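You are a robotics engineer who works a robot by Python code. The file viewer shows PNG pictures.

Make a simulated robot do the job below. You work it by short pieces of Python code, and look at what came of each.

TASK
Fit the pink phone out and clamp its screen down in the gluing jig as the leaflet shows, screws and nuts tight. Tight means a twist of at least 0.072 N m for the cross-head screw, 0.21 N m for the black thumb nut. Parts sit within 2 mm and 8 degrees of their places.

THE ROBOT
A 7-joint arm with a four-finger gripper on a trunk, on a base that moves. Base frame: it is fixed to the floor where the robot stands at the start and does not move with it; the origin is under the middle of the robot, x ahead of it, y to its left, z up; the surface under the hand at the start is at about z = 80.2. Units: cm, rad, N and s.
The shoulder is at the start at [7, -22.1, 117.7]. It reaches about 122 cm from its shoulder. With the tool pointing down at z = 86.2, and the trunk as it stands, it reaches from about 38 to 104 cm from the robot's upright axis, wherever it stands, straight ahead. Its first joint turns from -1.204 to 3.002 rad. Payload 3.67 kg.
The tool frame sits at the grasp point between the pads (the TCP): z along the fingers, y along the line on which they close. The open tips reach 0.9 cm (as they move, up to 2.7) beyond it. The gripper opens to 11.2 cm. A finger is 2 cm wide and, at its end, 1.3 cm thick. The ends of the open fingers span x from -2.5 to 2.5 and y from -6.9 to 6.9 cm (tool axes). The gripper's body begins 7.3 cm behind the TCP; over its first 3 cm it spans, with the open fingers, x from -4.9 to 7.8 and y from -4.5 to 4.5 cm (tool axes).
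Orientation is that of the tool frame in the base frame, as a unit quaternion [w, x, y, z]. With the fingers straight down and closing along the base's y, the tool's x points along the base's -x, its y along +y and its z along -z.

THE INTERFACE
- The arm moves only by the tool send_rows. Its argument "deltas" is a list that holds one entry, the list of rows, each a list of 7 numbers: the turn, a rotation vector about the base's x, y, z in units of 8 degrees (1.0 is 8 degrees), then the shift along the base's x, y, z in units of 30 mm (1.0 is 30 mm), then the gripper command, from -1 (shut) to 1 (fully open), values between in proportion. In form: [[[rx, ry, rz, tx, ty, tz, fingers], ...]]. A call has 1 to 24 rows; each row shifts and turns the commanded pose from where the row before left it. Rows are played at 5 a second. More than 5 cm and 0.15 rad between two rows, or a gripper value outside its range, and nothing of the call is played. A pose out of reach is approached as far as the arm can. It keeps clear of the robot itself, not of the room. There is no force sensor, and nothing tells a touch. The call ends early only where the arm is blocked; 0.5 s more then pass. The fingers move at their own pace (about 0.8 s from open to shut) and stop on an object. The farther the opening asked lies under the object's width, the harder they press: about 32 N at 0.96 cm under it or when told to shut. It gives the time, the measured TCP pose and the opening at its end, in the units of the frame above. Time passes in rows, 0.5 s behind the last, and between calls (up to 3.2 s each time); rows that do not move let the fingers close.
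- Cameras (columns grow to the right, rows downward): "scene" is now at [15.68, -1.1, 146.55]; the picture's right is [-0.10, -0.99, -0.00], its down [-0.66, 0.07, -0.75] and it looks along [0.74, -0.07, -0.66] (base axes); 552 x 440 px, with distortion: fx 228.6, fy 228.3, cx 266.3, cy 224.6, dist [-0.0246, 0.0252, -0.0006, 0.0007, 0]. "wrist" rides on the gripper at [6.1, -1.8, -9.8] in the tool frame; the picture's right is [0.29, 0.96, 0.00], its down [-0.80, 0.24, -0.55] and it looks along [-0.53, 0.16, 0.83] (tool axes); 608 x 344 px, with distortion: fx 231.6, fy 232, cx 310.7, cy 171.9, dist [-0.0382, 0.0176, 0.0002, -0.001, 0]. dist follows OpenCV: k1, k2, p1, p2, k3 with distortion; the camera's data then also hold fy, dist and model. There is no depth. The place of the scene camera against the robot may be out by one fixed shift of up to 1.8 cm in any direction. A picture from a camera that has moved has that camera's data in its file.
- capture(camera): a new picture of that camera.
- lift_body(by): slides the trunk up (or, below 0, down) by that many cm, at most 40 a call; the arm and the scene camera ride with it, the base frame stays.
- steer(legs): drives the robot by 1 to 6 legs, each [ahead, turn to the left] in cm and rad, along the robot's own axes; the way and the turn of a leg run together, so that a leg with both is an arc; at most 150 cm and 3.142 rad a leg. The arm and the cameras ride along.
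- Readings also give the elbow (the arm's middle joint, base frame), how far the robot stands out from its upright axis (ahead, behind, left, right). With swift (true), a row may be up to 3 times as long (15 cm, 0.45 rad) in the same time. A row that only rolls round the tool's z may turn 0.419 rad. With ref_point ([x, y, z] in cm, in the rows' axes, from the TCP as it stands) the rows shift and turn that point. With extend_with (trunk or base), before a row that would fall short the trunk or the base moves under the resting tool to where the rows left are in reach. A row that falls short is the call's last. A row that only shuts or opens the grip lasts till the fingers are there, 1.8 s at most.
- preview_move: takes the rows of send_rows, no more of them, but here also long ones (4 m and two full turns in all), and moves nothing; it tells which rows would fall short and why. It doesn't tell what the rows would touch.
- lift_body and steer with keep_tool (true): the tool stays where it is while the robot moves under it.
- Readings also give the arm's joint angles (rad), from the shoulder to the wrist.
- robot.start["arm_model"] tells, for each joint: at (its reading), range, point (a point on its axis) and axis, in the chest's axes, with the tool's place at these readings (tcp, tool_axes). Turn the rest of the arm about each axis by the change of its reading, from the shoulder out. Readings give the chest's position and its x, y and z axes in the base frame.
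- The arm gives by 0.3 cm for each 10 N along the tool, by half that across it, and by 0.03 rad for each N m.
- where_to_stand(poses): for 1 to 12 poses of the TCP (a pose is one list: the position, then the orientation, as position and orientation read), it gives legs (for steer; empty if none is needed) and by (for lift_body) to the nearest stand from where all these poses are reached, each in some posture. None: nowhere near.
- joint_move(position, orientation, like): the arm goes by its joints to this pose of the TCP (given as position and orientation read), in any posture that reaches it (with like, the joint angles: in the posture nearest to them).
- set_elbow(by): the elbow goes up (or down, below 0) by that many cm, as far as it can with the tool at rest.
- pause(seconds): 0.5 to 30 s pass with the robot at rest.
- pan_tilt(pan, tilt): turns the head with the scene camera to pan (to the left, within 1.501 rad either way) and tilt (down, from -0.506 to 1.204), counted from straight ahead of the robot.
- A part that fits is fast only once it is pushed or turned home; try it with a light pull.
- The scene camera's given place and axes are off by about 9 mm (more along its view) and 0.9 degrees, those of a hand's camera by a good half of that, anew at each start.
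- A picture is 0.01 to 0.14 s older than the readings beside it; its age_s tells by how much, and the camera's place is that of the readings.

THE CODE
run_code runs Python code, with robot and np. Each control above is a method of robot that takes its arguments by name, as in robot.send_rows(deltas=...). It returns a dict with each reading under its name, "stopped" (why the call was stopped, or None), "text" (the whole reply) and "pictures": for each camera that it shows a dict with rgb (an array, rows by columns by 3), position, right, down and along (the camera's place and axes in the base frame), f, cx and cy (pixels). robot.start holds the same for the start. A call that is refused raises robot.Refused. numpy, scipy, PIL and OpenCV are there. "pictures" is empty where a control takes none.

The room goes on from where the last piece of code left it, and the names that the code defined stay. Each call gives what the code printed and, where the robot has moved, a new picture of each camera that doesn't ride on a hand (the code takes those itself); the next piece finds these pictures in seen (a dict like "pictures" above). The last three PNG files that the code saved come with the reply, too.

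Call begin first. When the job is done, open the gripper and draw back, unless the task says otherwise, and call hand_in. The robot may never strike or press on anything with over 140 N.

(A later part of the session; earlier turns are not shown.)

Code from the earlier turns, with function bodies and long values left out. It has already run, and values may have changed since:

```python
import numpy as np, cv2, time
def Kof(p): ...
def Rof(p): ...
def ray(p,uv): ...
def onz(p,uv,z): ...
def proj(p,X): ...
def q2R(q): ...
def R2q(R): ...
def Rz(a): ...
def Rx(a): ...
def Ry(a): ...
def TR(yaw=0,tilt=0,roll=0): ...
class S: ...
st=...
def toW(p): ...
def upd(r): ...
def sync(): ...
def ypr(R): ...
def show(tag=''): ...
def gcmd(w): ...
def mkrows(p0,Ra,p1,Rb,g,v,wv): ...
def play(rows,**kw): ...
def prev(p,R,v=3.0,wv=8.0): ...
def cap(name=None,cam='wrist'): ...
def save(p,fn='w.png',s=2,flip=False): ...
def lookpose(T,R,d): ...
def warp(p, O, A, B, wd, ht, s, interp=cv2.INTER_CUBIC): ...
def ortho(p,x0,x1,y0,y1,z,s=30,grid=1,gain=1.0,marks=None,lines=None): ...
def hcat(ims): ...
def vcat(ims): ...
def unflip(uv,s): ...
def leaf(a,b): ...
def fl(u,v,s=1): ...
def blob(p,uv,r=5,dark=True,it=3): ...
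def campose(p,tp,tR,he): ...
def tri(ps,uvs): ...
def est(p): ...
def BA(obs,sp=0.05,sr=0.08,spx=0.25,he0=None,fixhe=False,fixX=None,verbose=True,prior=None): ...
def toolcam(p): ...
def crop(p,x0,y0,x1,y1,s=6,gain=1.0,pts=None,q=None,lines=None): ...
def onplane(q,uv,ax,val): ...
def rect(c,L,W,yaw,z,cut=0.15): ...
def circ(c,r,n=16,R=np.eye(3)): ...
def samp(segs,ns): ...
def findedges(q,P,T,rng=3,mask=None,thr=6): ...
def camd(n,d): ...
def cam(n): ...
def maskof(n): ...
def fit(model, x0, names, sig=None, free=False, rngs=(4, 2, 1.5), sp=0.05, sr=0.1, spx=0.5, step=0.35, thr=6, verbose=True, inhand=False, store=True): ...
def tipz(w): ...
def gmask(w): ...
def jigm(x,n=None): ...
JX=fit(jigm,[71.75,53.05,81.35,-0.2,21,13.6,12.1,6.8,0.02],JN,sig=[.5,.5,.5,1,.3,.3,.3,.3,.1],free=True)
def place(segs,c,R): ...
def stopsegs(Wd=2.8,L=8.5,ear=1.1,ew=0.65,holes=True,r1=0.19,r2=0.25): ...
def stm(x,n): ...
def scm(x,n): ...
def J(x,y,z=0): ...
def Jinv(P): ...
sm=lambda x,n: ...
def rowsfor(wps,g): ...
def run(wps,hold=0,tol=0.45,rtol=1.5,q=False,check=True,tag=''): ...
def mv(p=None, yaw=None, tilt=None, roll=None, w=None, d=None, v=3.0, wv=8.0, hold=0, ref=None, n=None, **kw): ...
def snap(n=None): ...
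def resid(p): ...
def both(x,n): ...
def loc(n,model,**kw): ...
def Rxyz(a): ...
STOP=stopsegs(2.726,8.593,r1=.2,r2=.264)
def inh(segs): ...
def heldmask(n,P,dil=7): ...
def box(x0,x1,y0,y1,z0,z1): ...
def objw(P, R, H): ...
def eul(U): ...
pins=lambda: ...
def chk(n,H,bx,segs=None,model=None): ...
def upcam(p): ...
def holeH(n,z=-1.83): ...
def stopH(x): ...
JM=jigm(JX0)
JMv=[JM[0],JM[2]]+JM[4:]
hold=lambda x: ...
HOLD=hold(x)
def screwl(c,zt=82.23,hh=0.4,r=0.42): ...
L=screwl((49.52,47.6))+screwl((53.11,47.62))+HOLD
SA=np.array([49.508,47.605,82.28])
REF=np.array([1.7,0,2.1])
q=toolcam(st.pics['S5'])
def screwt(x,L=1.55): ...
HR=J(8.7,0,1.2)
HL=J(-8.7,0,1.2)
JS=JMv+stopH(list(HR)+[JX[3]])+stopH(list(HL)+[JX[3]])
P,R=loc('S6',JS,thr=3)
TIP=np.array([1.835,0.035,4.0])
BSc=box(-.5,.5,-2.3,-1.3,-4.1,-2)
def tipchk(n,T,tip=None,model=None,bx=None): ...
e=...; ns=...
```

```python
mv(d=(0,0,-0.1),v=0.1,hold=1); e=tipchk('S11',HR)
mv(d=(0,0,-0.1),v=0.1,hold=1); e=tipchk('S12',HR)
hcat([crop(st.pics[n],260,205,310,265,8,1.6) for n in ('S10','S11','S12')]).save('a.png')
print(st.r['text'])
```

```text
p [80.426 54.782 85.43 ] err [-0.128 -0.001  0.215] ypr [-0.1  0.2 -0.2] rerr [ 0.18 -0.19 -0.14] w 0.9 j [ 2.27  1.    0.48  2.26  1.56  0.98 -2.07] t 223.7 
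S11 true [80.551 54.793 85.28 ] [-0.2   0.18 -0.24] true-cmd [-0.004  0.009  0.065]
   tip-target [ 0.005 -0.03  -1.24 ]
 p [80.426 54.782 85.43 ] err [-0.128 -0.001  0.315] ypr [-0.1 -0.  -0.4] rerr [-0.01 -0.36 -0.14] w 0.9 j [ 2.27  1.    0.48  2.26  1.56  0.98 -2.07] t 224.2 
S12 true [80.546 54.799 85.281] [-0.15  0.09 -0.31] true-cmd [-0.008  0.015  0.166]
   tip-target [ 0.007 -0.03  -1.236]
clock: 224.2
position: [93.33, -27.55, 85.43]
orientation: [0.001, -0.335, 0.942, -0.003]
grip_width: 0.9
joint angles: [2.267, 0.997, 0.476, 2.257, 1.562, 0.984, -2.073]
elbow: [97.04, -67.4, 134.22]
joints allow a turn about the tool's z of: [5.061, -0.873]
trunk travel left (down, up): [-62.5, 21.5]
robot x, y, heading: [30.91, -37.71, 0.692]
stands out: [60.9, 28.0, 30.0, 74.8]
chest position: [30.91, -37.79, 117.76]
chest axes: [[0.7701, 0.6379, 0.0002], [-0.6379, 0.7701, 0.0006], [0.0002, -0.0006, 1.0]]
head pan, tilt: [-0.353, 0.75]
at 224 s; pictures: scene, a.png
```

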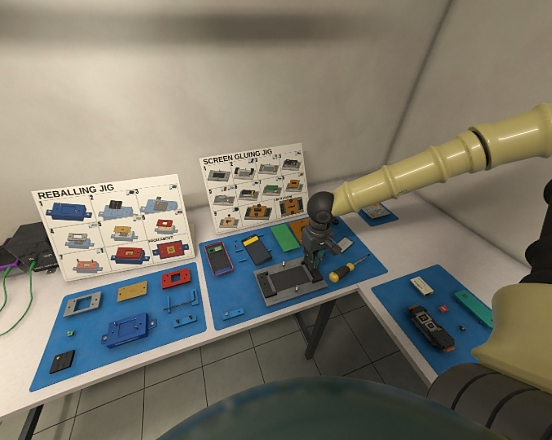

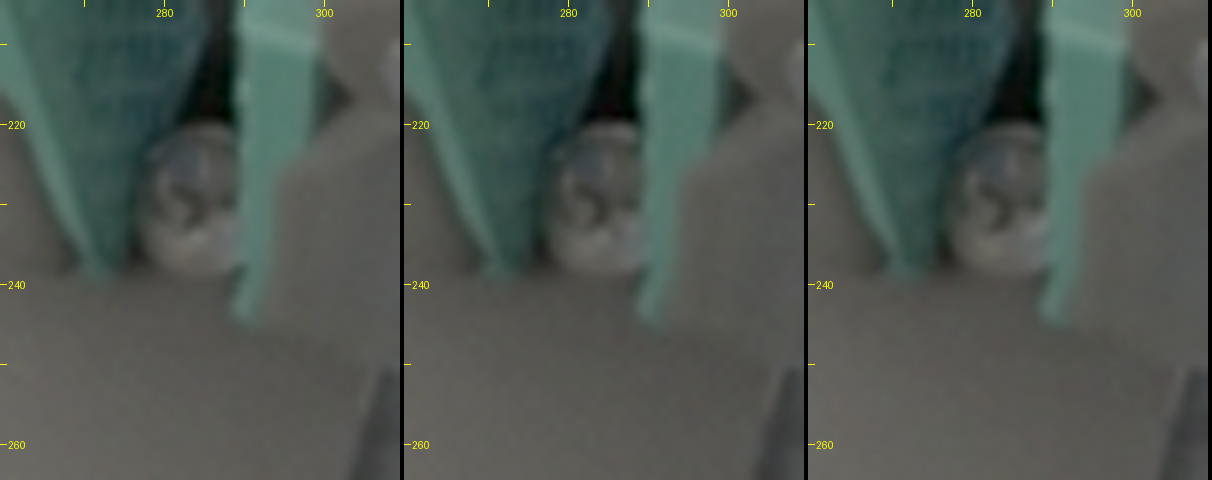

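```python
mv(d=(0,0,0.05),q=True)
ns=[]
for i,y in enumerate((-35,-70,-100)):
    mv(yaw=y,ref=TIP,wv=6,hold=1); e=tipchk('S%d'%(13+i),HR); ns.append('S%d'%(13+i))
hcat([crop(st.pics[n],260,205,310,265,8,1.6) for n in ns]).save('a.png')
save(st.pics[ns[-1]],flip=True)
```

```text
p [81.579 54.485 85.41 ] err [-0.022  0.054  0.245] ypr [-34.6  -0.   -0.2] rerr [-0.14 -0.18  0.41] w 0.9 j [ 2.28  1.03  0.46  2.26  1.56  1.   -1.49] t 226.2 
S13 true [81.559 54.466 85.274] [-34.72   0.29  -0.31] true-cmd [-0.042  0.035  0.109]
   tip-target [-0.007 -0.018 -1.25 ]
 p [82.244 53.592 85.29 ] err [-0.012  0.049  0.125] ypr [-69.9   0.2  -0.2] rerr [-0.12 -0.23  0.08] w 0.9 j [ 2.29  1.06  0.46  2.27  1.54  1.02 -0.88] t 227.8 
S14 true [82.229 53.609 85.261] [-69.66   0.34  -0.11] true-cmd [-0.027  0.066  0.096]
   tip-target [-0.     0.005 -1.264]
 p [82.167 52.583 85.22 ] err [-0.154 -0.013  0.055] ypr [-99.7   0.3  -0.1] rerr [-0.14 -0.29  0.29] w 0.9 j [ 2.31  1.07  0.44  2.29  1.52  1.02 -0.35] t 229.1 
S15 true [82.309 52.697 85.263] [-99.56   0.23  -0.02] true-cmd [-0.012  0.102  0.097]
   tip-target [-0.     0.032 -1.259]
at 229 s; pictures: scene, a.png, w.png
```

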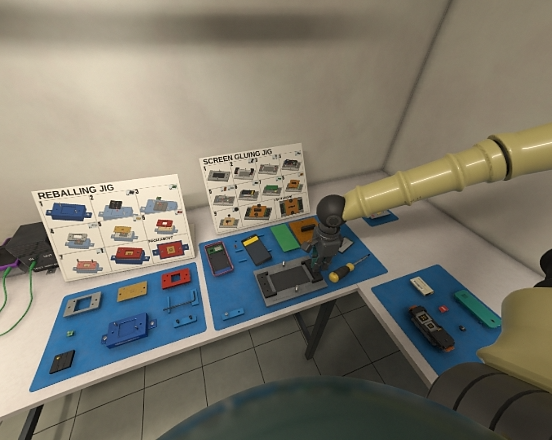

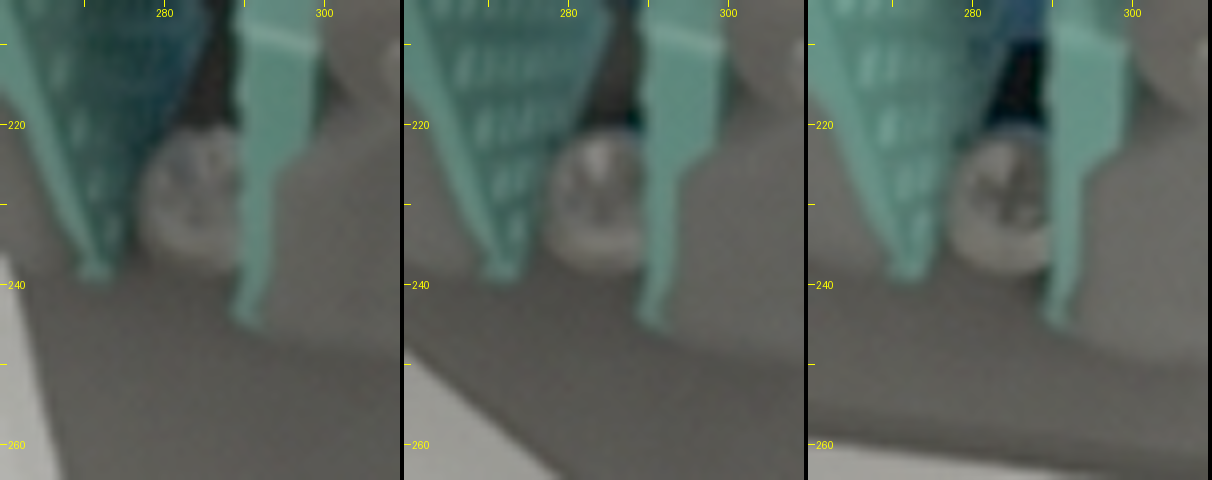

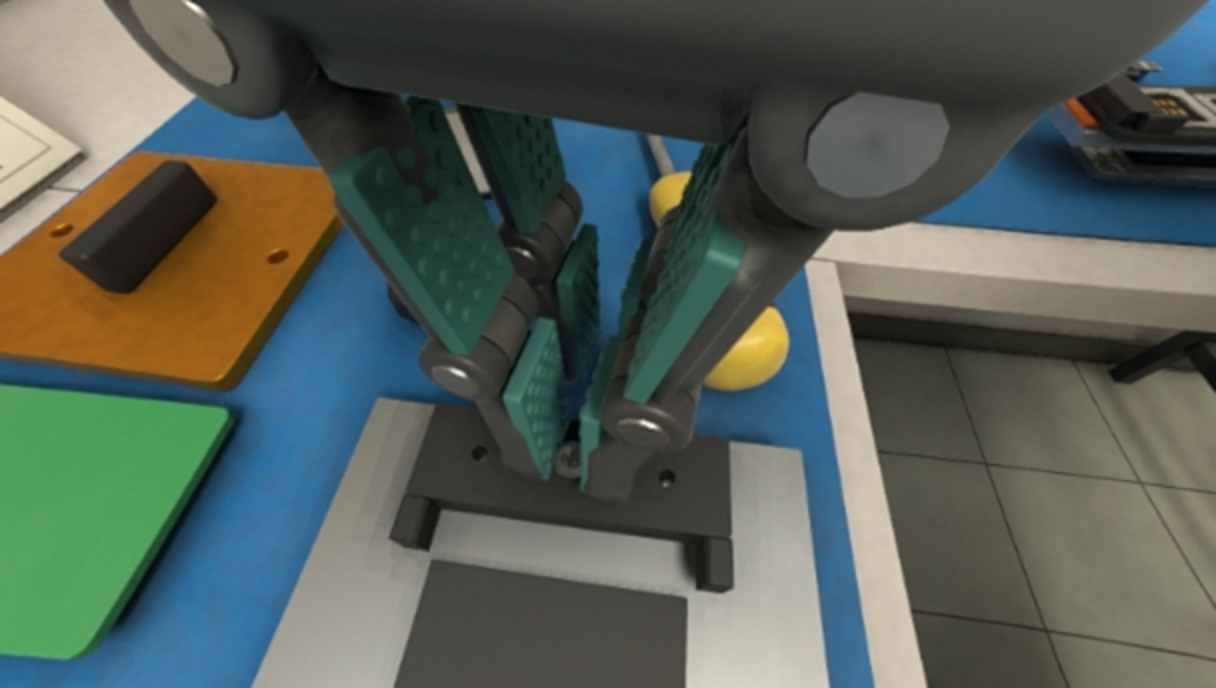

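```python
mv(d=(0,0,0.3),v=0.1,hold=1); e=tipchk('S16',HR)
mv(d=(0,0,-0.2),v=0.1,hold=1); e=tipchk('S17',HR)
hcat([crop(st.pics[n],260,205,310,265,8,1.6) for n in ('S15','S16','S17')]).save('a.png')
```

```text
p [82.159 52.589 85.22 ] err [-0.161 -0.006 -0.245] ypr [-99.8   0.3  -0.1] rerr [-0.14 -0.29  0.19] w 0.9 j [ 2.31  1.07  0.44  2.3   1.52  1.02 -0.35] t 229.9 
S16 true [82.297 52.695 85.267] [-99.75   0.35  -0.07] true-cmd [-0.024  0.1   -0.198]
   tip-target [-0.004  0.031 -1.258]
 p [82.159 52.589 85.22 ] err [-0.161 -0.006 -0.045] ypr [-99.8   0.3  -0.1] rerr [-0.14 -0.29  0.19] w 0.9 j [ 2.31  1.07  0.44  2.3   1.52  1.02 -0.35] t 230.6 
S17 true [82.296 52.694 85.265] [-99.75   0.34  -0.04] true-cmd [-0.025  0.099 -0.001]
   tip-target [-0.005  0.032 -1.261]
at 231 s; pictures: scene, a.png
```

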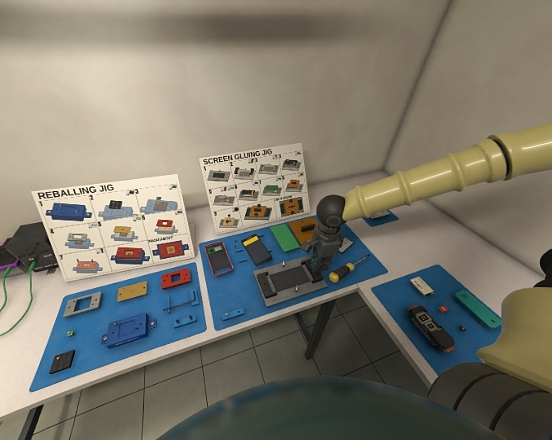

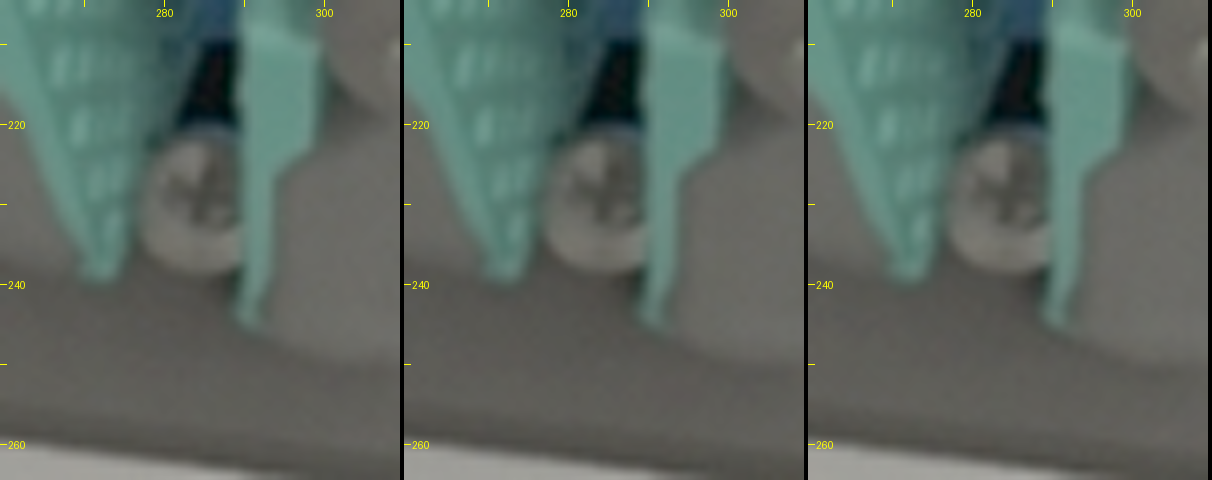

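```python
mv(w=2.0,hold=3,q=True)
mv(d=(0,0,1.5),v=0.5,hold=1,q=True); snap('S18')
mv(d=(0,0,3),q=True)
mv(SA+[0,0,5],-90,0,ref=REF,q=True)
mv(SA+[0,0,1.5],-90,0,ref=REF,v=1.5,hold=2,q=True)
snap('S19'); P,R=loc('S19',HOLD+JMv,thr=3)
mv(d=SA-(P+R@REF),v=0.5,hold=2,q=True)
snap('S20'); P,R=loc('S20',HOLD+JMv,thr=3); print(P+R@REF-SA)
hcat([crop(st.pics['S18'],220,150,360,330,5,1.4),crop(st.pics['S20'],220,150,360,330,5,1.4,q=cam('S20'),lines=L)]).save('a.png')
```

```text
S19 n 27 med 0.13 [ 0.003  0.076 -0.231 -0.066  0.209  0.094]
S19 true [51.205 47.748 85.637] [-90.07  -0.03  -0.15] true-cmd [-0.003  0.143 -0.243]
   S20 n 21 med 0.09 [-0.043  0.081  0.011  0.011 -0.002  0.088]
S20 true [51.262 47.556 84.575] [-90.09   0.19  -0.12] true-cmd [ 0.05   0.09  -0.047]
[ 0.061 -0.051  0.189]
at 239 s; pictures: scene, a.png
```

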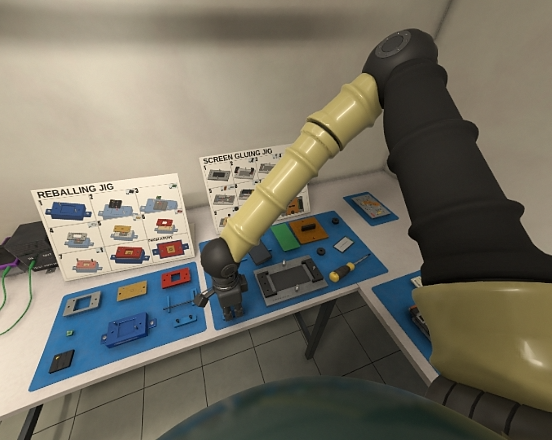

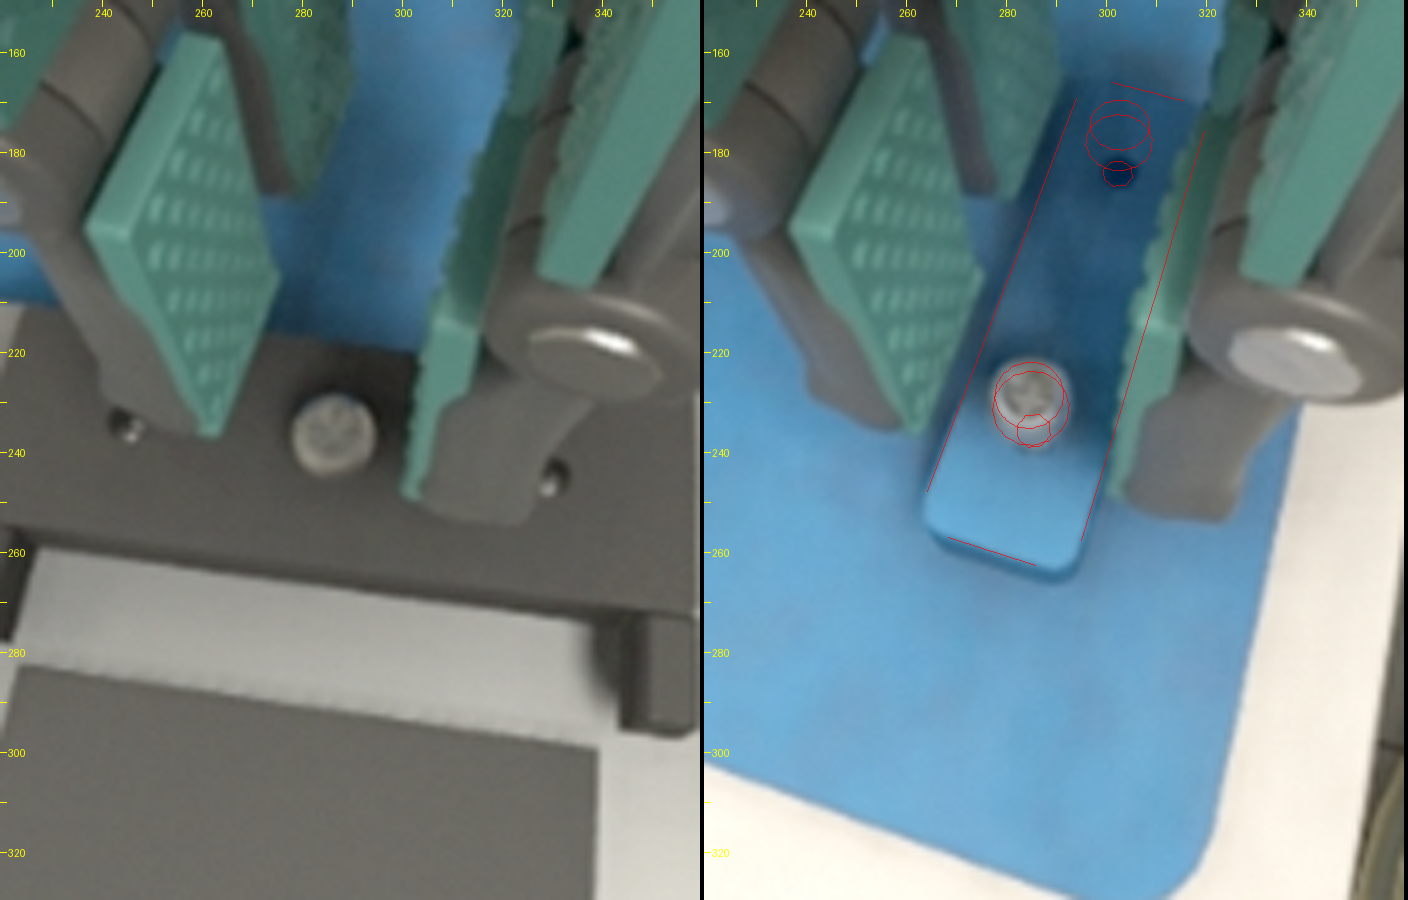

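```python
mv(d=(0,0.03,84.38-st.cp[2]),w=1.1,hold=2,q=True)
mv(w=0.3,hold=3)
mv(d=(0,0,1.5),v=0.3,hold=1,q=True)
mv(d=(0,0,3),v=1,hold=1); snap('S21')
mv(HL+[0,0,3],30,0,ref=TIP,q=True)
mv(HL+[0,0,0.5],ref=TIP,v=1.2,hold=2)
e=tipchk('S22',HL)
hcat([crop(st.pics[n],255,200,315,260,8,1.5,q=q,lines=screwt((1.835,0.035,2.08),1.5)) for n in ('S5','S21')]+[crop(st.pics['S22'],240,190,330,310,6,1.5,q=cam('S22'),lines=JS)]).save('a.png')
```

```text
p [51.224 47.487 84.24 ] err [ 0.011 -0.009 -0.14 ] ypr [-90.2   0.2  -0.2] rerr [-0.16 -0.2  -0.22] w 0.93 j [2.04 0.39 0.81 2.33 1.53 0.87 0.23] t 241.5 
 p [51.394 47.489 88.73 ] err [ 0.181 -0.007 -0.15 ] ypr [-90.2   0.2  -0.2] rerr [-0.16 -0.2  -0.22] w 0.93 j [2.1  0.42 0.86 2.35 1.63 0.91 0.17] t 244.0 
 p [62.219 54.576 87.01 ] err [-0.015 -0.09  -0.005] ypr [30.  -0.2 -0. ] rerr [-0.12 -0.1   0.02] w 0.93 j [ 2.07  0.68  0.78  2.27  1.6   0.98 -2.23] t 248.9 
S22 true [62.244 54.705 86.899] [30.1  -0.08 -0.1 ] true-cmd [ 0.01   0.039 -0.116]
   tip-target [0.021 0.039 0.387]
at 249 s; pictures: scene, a.png
```

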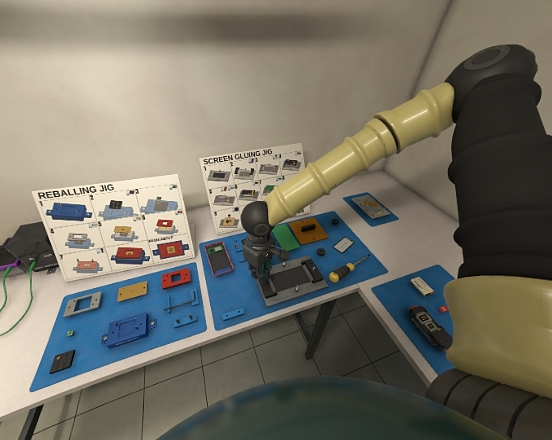

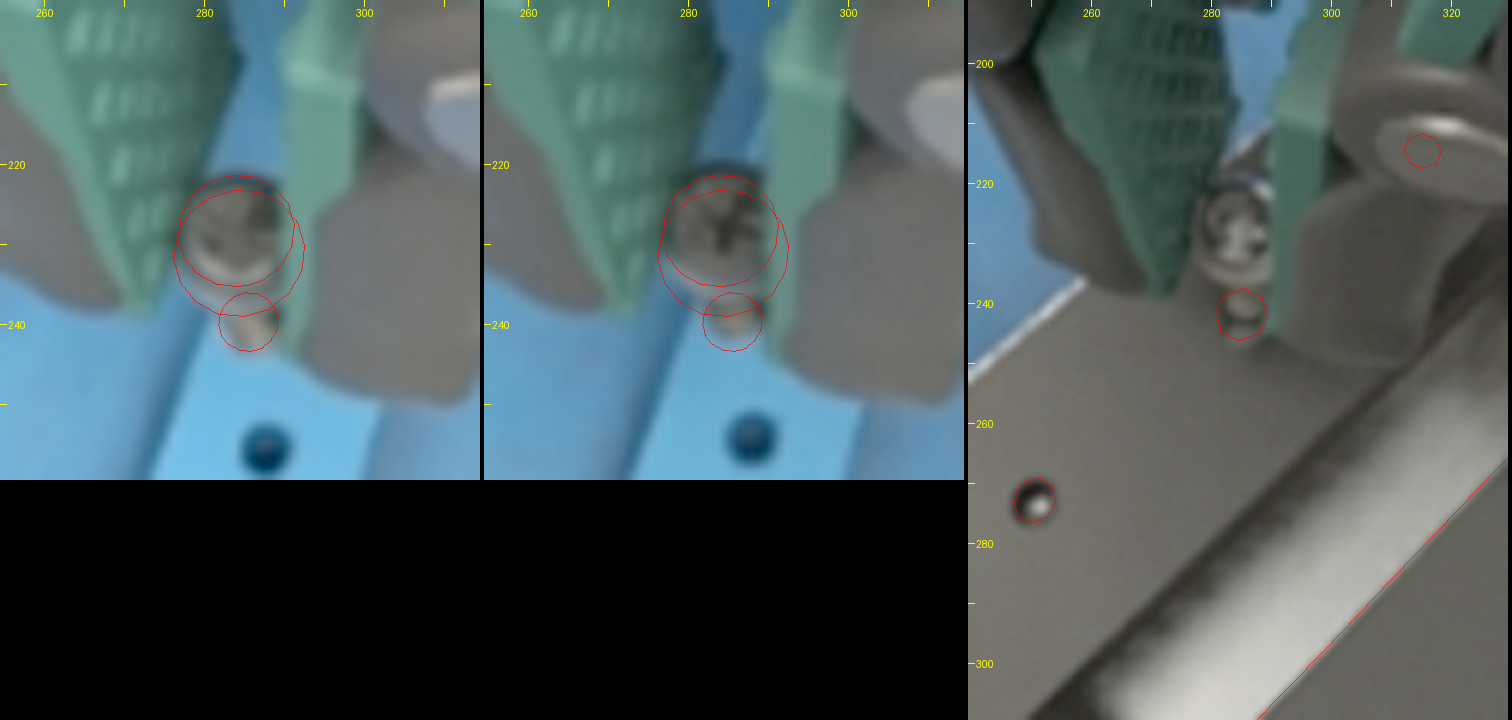

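```python
TIP=np.array([1.78,0.02,3.94])
e=tipchk('S22',HL)
mv(d=(-e[0],-e[1],0.12-e[2]),v=0.2,hold=1,q=True); e=tipchk('S23',HL)
mv(d=(-e[0]*.7,-e[1]*.7,-0.4),v=0.2,hold=1,q=True); e=tipchk('S24',HL)
ns=['S23','S24']
if e[2]<-0.15:
    mv(d=(0,0,-0.6),v=0.2,hold=1,q=True); e=tipchk('S25',HL)
    mv(d=(0,0,-0.35),v=0.2,hold=1,q=True); e=tipchk('S26',HL)
    mv(d=(0,0,-0.15),v=0.2,hold=1,q=True); e=tipchk('S27',HL); ns+=['S25','S27']
hcat([crop(st.pics[n],260,205,310,265,8,1.6) for n in ns]).save('a.png')
```

```text
S22 true [62.244 54.704 86.899] [30.1  -0.08 -0.1 ] true-cmd [ 0.01   0.039 -0.116]
   tip-target [0.006 0.094 0.447]
S23 true [62.303 54.555 86.576] [30.   -0.03 -0.07] true-cmd [ 0.075 -0.017 -0.112]
   tip-target [ 0.06  -0.055  0.122]
S24 true [62.26  54.608 86.179] [30.03 -0.02 -0.08] true-cmd [ 0.074 -0.002 -0.109]
   tip-target [ 0.018 -0.    -0.275]
S25 true [62.264 54.606 85.593] [30.06  0.03 -0.14] true-cmd [ 0.078 -0.004 -0.095]
   tip-target [ 0.024  0.003 -0.862]
S26 true [62.255 54.574 85.252] [30.05 -0.05 -0.12] true-cmd [ 0.069 -0.036 -0.086]
   tip-target [ 0.017 -0.035 -1.201]
S27 true [62.251 54.574 85.249] [30.02 -0.08 -0.18] true-cmd [ 0.065 -0.036  0.061]
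   tip-target [ 0.017 -0.035 -1.203]
at 253 s; pictures: scene, a.png
```

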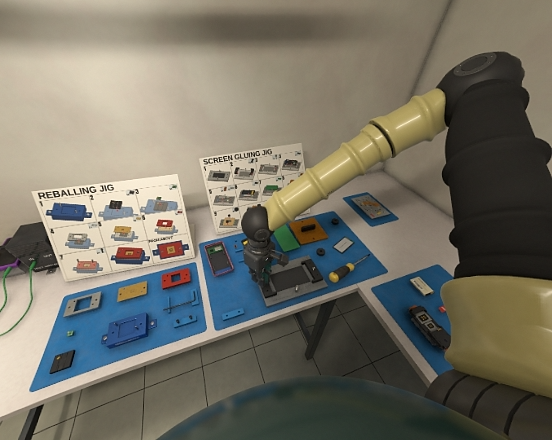

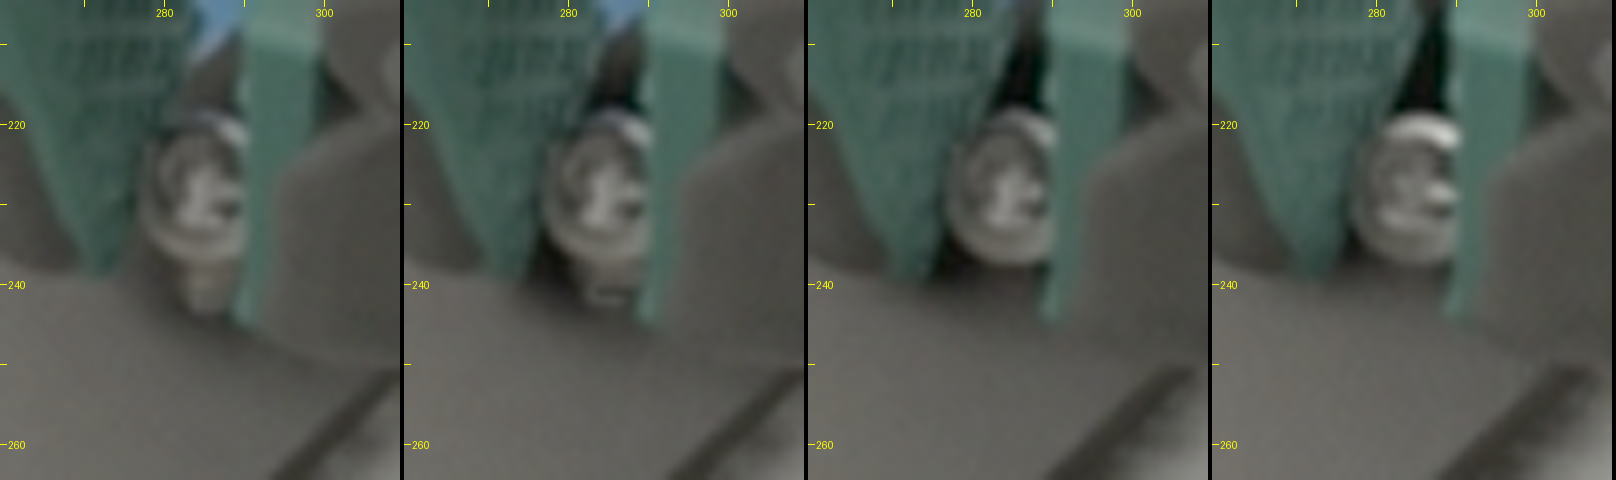

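```python
ns=[]
for i,y in enumerate((-30,-90,-150,-210)):
    mv(yaw=y,ref=TIP,wv=6,hold=1); e=tipchk('S%d'%(28+i),HL); ns.append('S%d'%(28+i))
mv(d=(0,0,0.28),v=0.1,hold=1); e=tipchk('S32',HL)
mv(d=(0,0,-0.22),v=0.1,hold=1,q=True)
hcat([crop(st.pics[n],260,205,310,265,8,1.6) for n in ns]).save('a.png')
```

```text
p [64.002 54.513 85.22 ] err [ 0.036 -0.078  0.032] ypr [-29.7   0.    0.1] rerr [0.07 0.09 0.35] w 0.93 j [ 2.05  0.71  0.75  2.27  1.56  0.97 -1.2 ] t 255.1 
S28 true [63.94  54.579 85.242] [-29.3    0.01   0.01] true-cmd [-0.027 -0.011  0.054]
   tip-target [-0.07  -0.022 -1.213]
 p [64.842 52.934 85.22 ] err [ 0.003 -0.105  0.032] ypr [-90.   -0.1   0.2] rerr [0.21 0.1  0.04] w 0.93 j [ 2.06  0.74  0.75  2.31  1.52  0.98 -0.13] t 257.5 
S29 true [64.78  53.073 85.209] [-89.59   0.03   0.12] true-cmd [-0.059  0.035  0.021]
   tip-target [-0.12   0.03  -1.247]
 p [63.974 51.383 85.23 ] err [ 0.042 -0.124  0.042] ypr [-150.    -0.     0.2] rerr [ 0.1  -0.12  0.02] w 0.93 j [2.04 0.74 0.77 2.34 1.5  1.   0.96] t 259.8 
S30 true [63.981 51.576 85.166] [-149.67    0.01    0.05] true-cmd [ 0.05   0.068 -0.022]
   tip-target [-0.018  0.064 -1.29 ]
 p [62.137 51.555 85.2  ] err [-0.014  0.027  0.012] ypr [150.   -0.1   0. ] rerr [ 0.09 -0.07 -0.  ] w 0.93 j [2.   0.72 0.82 2.33 1.5  1.02 2.04] t 262.1 
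S31 true [62.255 51.584 85.151] [149.8    0.18  -0.1 ] true-cmd [ 0.104  0.056 -0.036]
   tip-target [ 0.035  0.046 -1.309]
 p [62.136 51.569 85.21 ] err [-0.016  0.042 -0.258] ypr [149.9   0.    0.1] rerr [-0.07 -0.09 -0.12] w 0.93 j [2.   0.72 0.82 2.33 1.51 1.03 2.04] t 263.0 
S32 true [62.258 51.591 85.159] [149.76   0.29  -0.05] true-cmd [ 0.106  0.063 -0.308]
   tip-target [ 0.037  0.044 -1.304]
at 264 s; pictures: scene, a.png
```

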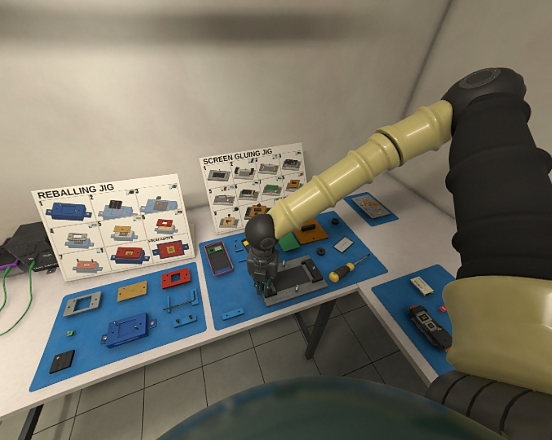

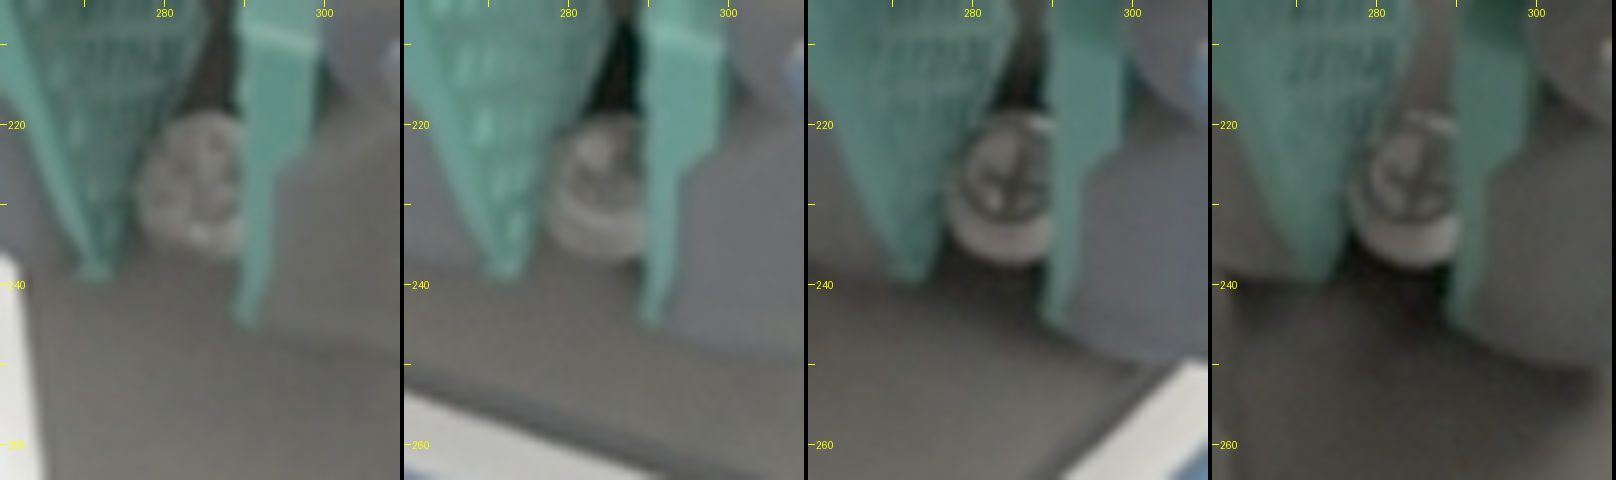

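```python
mv(w=2.0,hold=3,q=True)
mv(d=(0,0,1.5),v=0.5,hold=1,q=True); snap('S33')
mv(d=(0,0,4),q=True); mv(w=11.2,hold=2,q=True)
ims=[]
for i,(P,yaw,tilt) in enumerate([((88,54,90),-180,0),((98,54,89),-180,0),((98,52,88),-90,0),((86,50,89),-90,-10),((92,49,91),0,-20),((102,51,86),-20,0)]):
    mv(P,yaw,tilt,hold=2,q=True); p=snap('D%d'%i); ims.append(p['rgb'][::-1,::-1])
vcat([hcat(ims[0:2]),hcat(ims[2:4]),hcat(ims[4:6])]).save('a.png')
vcat([ortho(cam(n),80,108,43,57,81.7,s=45,gain=1.3) for n in ('D4','D0')]).save('b.png')
```

```text
at 283 s; pictures: scene, a.png, b.png
```

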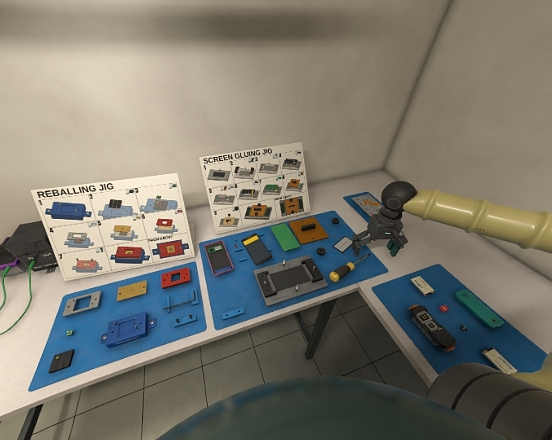

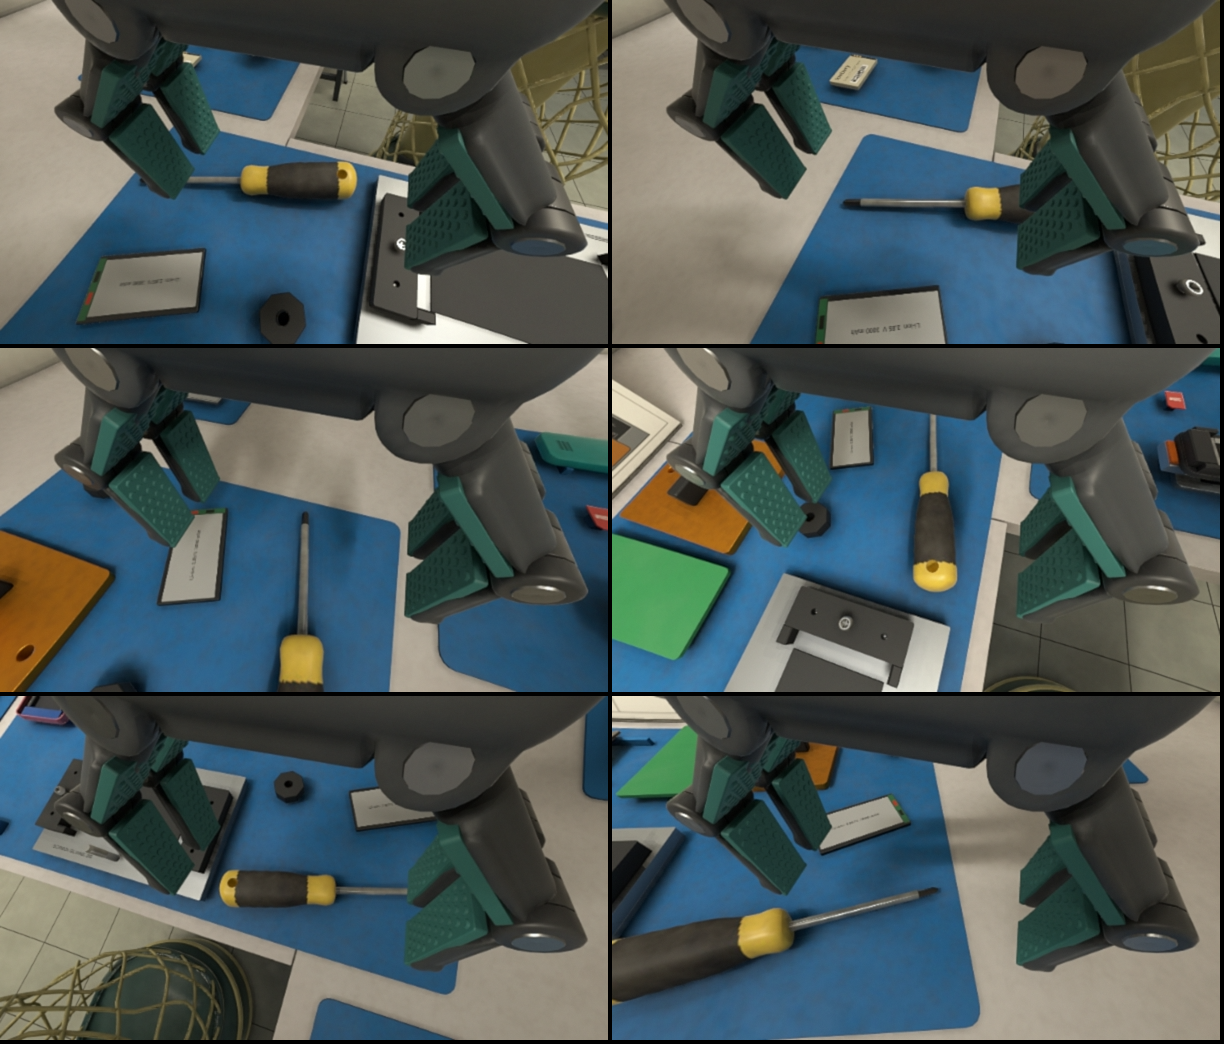

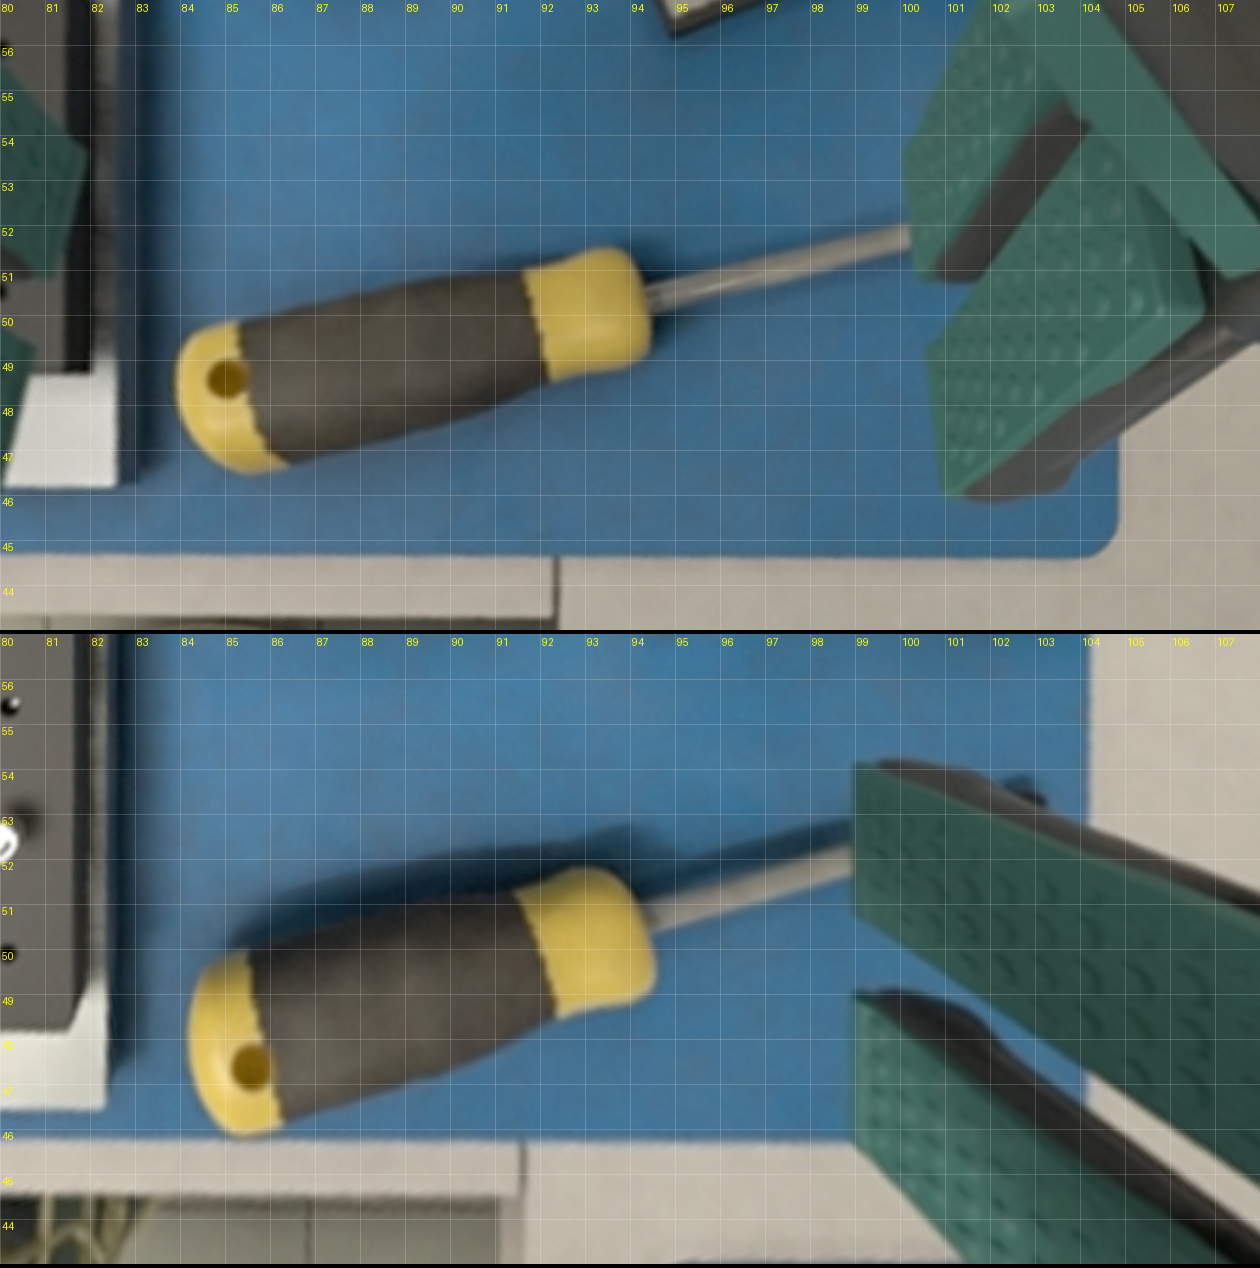

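```python
for n in ('D0','D3','D4'): loc(n,JS+[JM[1]],thr=4)
qs=[cam('D1'),cam('D2'),cam('D5')]
hcat([crop(st.pics['D1'],220,185,280,220,8,1.6),crop(st.pics['D2'],285,155,325,200,8,1.6),crop(st.pics['D5'],285,175,340,215,8,1.6)]).save('a.png')
print('tip',tri(qs,[fl(231,203),fl(305.5,164),fl(328,194)]))
print('shaft root',tri([cam('D0'),cam('D4'),cam('D3'),cam('D1')],[fl(241,180),fl(335,194.5),fl(321,123),fl(353,204)]))
q=toolcam(st.pics['F3'])
print(onplane(q,fl(233,193),0,2.45),onplane(q,fl(320,218),0,2.45))
# mat edges for its height
def matm(x,n): return [[(80,x[0],x[2]),(102,x[0]+22*np.tan(np.radians(JX[3])),x[2])],[(x[1],47,x[2]),(x[1],58,x[2])]]
fit(matm,[45.2,104.6,80.25],['D0','D1','D2','D3','D4','D5'],rngs=(5,3,2))
```

```text
D0 n 74 med 0.08 [ 0.066  0.045 -0.023 -0.     0.031  0.075]
D0 true [88.109 54.034 89.881] [179.97  -0.17  -0.16] true-cmd [ 0.109  0.034 -0.119]
   D3 n 117 med 0.09 [-0.015  0.    -0.07   0.     0.011 -0.   ]
D3 true [85.931 50.043 88.912] [-90.18  -9.99  -0.29] true-cmd [-0.069  0.043 -0.088]
   D4 n 94 med 0.06 [-0.049  0.046 -0.031  0.016 -0.033  0.112]
D4 true [92.034 48.997 91.002] [ -0.03 -20.07  -0.13] true-cmd [ 0.034 -0.003  0.002]
tip [104.345  52.913  80.39 ]
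shaft root [94.345 50.52  81.667]
[[ 2.45   1.651 -1.96 ]] [[ 2.45  -1.701 -1.917]]
fit [ 46.517 103.311  82.593] sd [0.282 0.163 0.354]
   D0 n 37 med 0.11 
   D1 n 20 med 0.22 
   D2 n 1 med 5.11 
   D3 n 0 med -1.00 
   D4 n 0 med -1.00 
   D5 n 1 med 9.58
at 283 s; pictures: a.png
```

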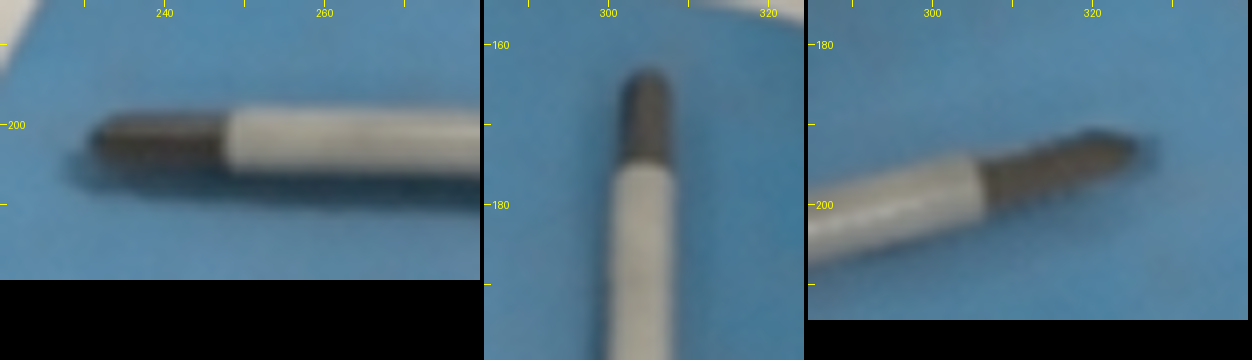

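```python
print('tip',tri(qs,[fl(230.5,202),fl(305,163),fl(325.7,193)]),'bit',tri(qs,[fl(247.7,202),fl(304,175),fl(306,198)]))
def sil(T,a,prof,c):
    # T tip, a unit axis tip->butt, prof list of (s,r) chains, c camera position
    S=[]
    for ch in prof:
        for sg in (1,-1):
            P=[]
            for s,r in ch:
                X=T+a*s; v=X-c; v=v-a*(v@a); D=np.linalg.norm(v); v/=D; nn=np.cross(a,v)
                P.append(X+r*(sg*nn*np.sqrt(1-(r/D)**2)-v*r/D))
            S+=[np.array(P[i:i+2]) for i in range(len(P)-1)]
    return S
SS=[10.9,11.6,12.6,13.6,14.8,16,17.2,18.4,19.4]
def dirv(h,e): h,e=np.radians([h,e]); return np.array([np.cos(h)*np.cos(e),np.sin(h)*np.cos(e),np.sin(e)])
def drm(x,n):
    T=np.array([104.25,x[0],x[1]]); a=dirv(x[2],x[3])
    return sil(T,a,[[(1.8,x[4]),(9.8,x[4])],list(zip(SS,x[5:]))],cam(n)['position'])
DX=fit(drm,[52.9,80.6,193.3,4,0.3,1.35,1.35,1.25,1.4,1.55,1.6,1.6,1.6,1.55],['D0','D1','D2','D3','D4','D5','J3','J4','A5'],rngs=(5,3,2),sig=[.5,.5,2,4]+[.2]*10)
hcat([crop(st.pics[n],*bx,3,1.4,q=cam(n),lines=drm(DX,n)) for n,bx in (('D0',(130,100,400,260)),('D4',(200,120,430,260)))]).save('a.png')
T0=np.array([104.25,DX[0],DX[1]]); A0=dirv(DX[2],DX[3])
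for s in (0,10.3,16,21): print(s,T0+A0*s)
```

```text
tip [104.231  52.925  80.65 ] bit [102.766  52.572  80.848]
fit [ 52.953  80.77  194.285   3.162   0.294   1.383   1.286   1.217   1.423   1.61    1.637   1.652   1.65    1.672] sd [0.006 0.017 0.028 0.092 0.003 0.029 0.017 0.014 0.016 0.015 0.012 0.012 0.014 0.018]
   D0 n 48 med 0.21 
   D1 n 48 med 0.47 
   D2 n 52 med 0.18 
   D3 n 71 med 0.21 
   D4 n 46 med 0.15 
   D5 n 62 med 0.44 
   J3 n 63 med 0.31 
   J4 n 18 med 0.55 
   A5 n 70 med 0.46 
0 [104.25   52.953  80.77 ]
10.3 [94.284 50.415 81.338]
16 [88.768 49.011 81.653]
21 [83.93  47.779 81.929]
at 283 s; pictures: a.png
```

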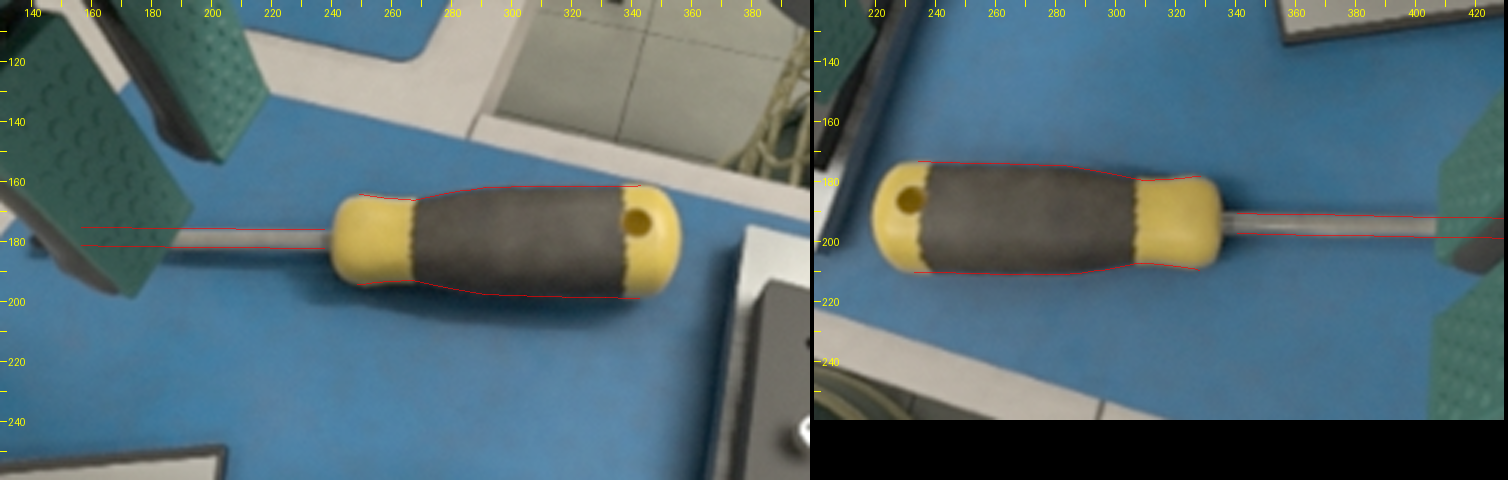

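```python
gy,gt=14.2-270,-62
Rg=TR(gy,gt); Cw=T0+A0*15.3+[0,0,0.15]; Ct=np.array([-1.05,0,2.5])
Pg=Cw-Rg@Ct; print('TCP',Pg,'x',Rg[:,0],'z',Rg[:,2])
for n,v in dict(c1=(-2.45,2,2.6),c2=(-2.45,-2,2.6),b1=(-4.9,4.5,-7.3),b2=(-4.9,-4.5,-7.3),b3=(-4.9,-4.5,-10.3),k1=(-2.7,4,-1),k2=(-2.7,-4,-1),k3=(-2.7,-4.5,-5),w=(0,0,-16.6),w2=(0,0,-22.1)).items(): print(n,Pg+Rg@np.array(v))
print(st.e,st.cp)
def pv(path,start=None):
    # path: list of (p,e); previews one long move
    wps=[(st.cp,st.cR)]+[(np.array(p,float),TR(*e)) for p,e in path]
    print(robot.preview_move(deltas=[rowsfor(wps,st.g)])['text'])
def lin(p0,e0,p1,e1,n): return [(np.array(p0)+(np.array(p1)-np.array(p0))*t,np.array(e0)+(np.array(e1)-np.array(e0))*t) for t in np.arange(1,n+1)/n]
up=Pg+[0,0,10]
for y in (gy,gy+360):
    pv(lin(st.cp,st.e,up,(y,0,0),10)+lin(up,(y,0,0),up,(y,gt,0),6)+lin(up,(y,gt,0),Pg,(y,gt,0),3))
```

```text
TCP [87.784 48.763 83.865] x [0.455 0.115 0.883] z [ 0.856  0.217 -0.469]
c1 [89.385 47.105 80.481]
c2 [88.403 50.983 80.481]
b1 [80.409 42.255 82.966]
b2 [78.201 50.98  82.966]
b3 [75.633 50.33  84.374]
k1 [86.68  44.358 81.951]
k2 [84.718 52.113 81.951]
k3 [81.171 51.732 83.828]
w [73.574 45.167 91.658]
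w2 [68.867 43.976 94.24 ]
[-20.   0.   0.] [102.  51.  86.]
every row is in reach
would fall short: row 5, 6, 7, 8, 9, 10, 11, 12, 13, 14, 15, 16 (row 5: joint 7 at its end (1 is at the shoulder); short by 1.5 cm and 0.192 rad; another posture of the arm reaches the last pose; with extend_with the robot looks for a place from which the rows are in reach)
at 283 s; pictures: scene
```

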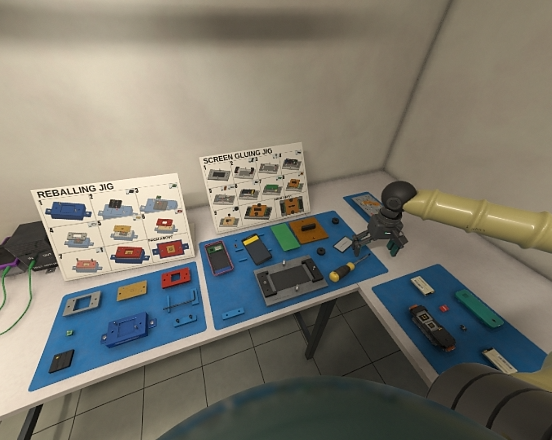

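```python
gt=-60; Rg=TR(gy,gt); Ct=np.array([-1.0,0,2.5]); Pg=Cw-Rg@Ct; print(Pg, Pg+Rg@np.array((-2.45,0,2.6)),Pg+Rg@np.array((-4.9,-4.5,-7.3)))
mv(d=(0,0,6),q=True)
mv(Pg+[0,0,10],gy,0,w=4.6)
mv(tilt=gt,wv=6)
mv(Pg+[0,0,3.5],v=1.5,hold=2)
p=snap('E0')
crop(p,60,40,540,344,3,1.3,q=cam('E0'),lines=drm(DX,'E0')).save('a.png')
print(st.r['text'])
```

```text
[87.831 48.775 83.88 ] [88.827 49.027 80.459] [78.224 50.986 83.287]
 p [87.784 48.568 93.93 ] err [-0.047 -0.207  0.05 ] ypr [104.   -0.1  -0. ] rerr [ 0.06 -0.1  -0.22] w 4.57 j [2.33 1.46 0.73 2.37 1.56 1.46 2.21] t 291.0 
 p [87.77  48.708 93.93 ] err [-0.061 -0.067  0.05 ] ypr [104.1 -60.   -0. ] rerr [ 0.03 -0.03 -0.1 ] w 4.57 j [2.17 0.75 0.5  2.49 1.13 1.88 2.97] t 293.4 
 p [87.75  48.621 87.36 ] err [-0.081 -0.154 -0.02 ] ypr [104.1 -59.9  -0.3] rerr [0.11 0.09 0.13] w 4.57 j [1.96 0.78 0.56 2.44 1.01 1.94 3.01] t 295.1 
clock: 295.1
position: [93.2, -37.12, 87.36]
orientation: [0.155, 0.823, -0.271, 0.475]
grip_width: 4.57
joint angles: [1.965, 0.784, 0.555, 2.442, 1.011, 1.937, 3.012]
elbow: [101.14, -53.99, 129.31]
joints allow a turn about the tool's z of: [0.0, -6.283]
trunk travel left (down, up): [-62.5, 21.5]
robot x, y, heading: [30.91, -37.71, 0.692]
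stands out: [52.8, 28.0, 30.0, 66.9]
chest position: [30.91, -37.68, 117.7]
chest axes: [[0.7701, 0.638, -0.0001], [-0.638, 0.7701, 0.0003], [0.0002, -0.0002, 1.0]]
head pan, tilt: [-0.353, 0.75]
at 295 s; pictures: scene, a.png
```

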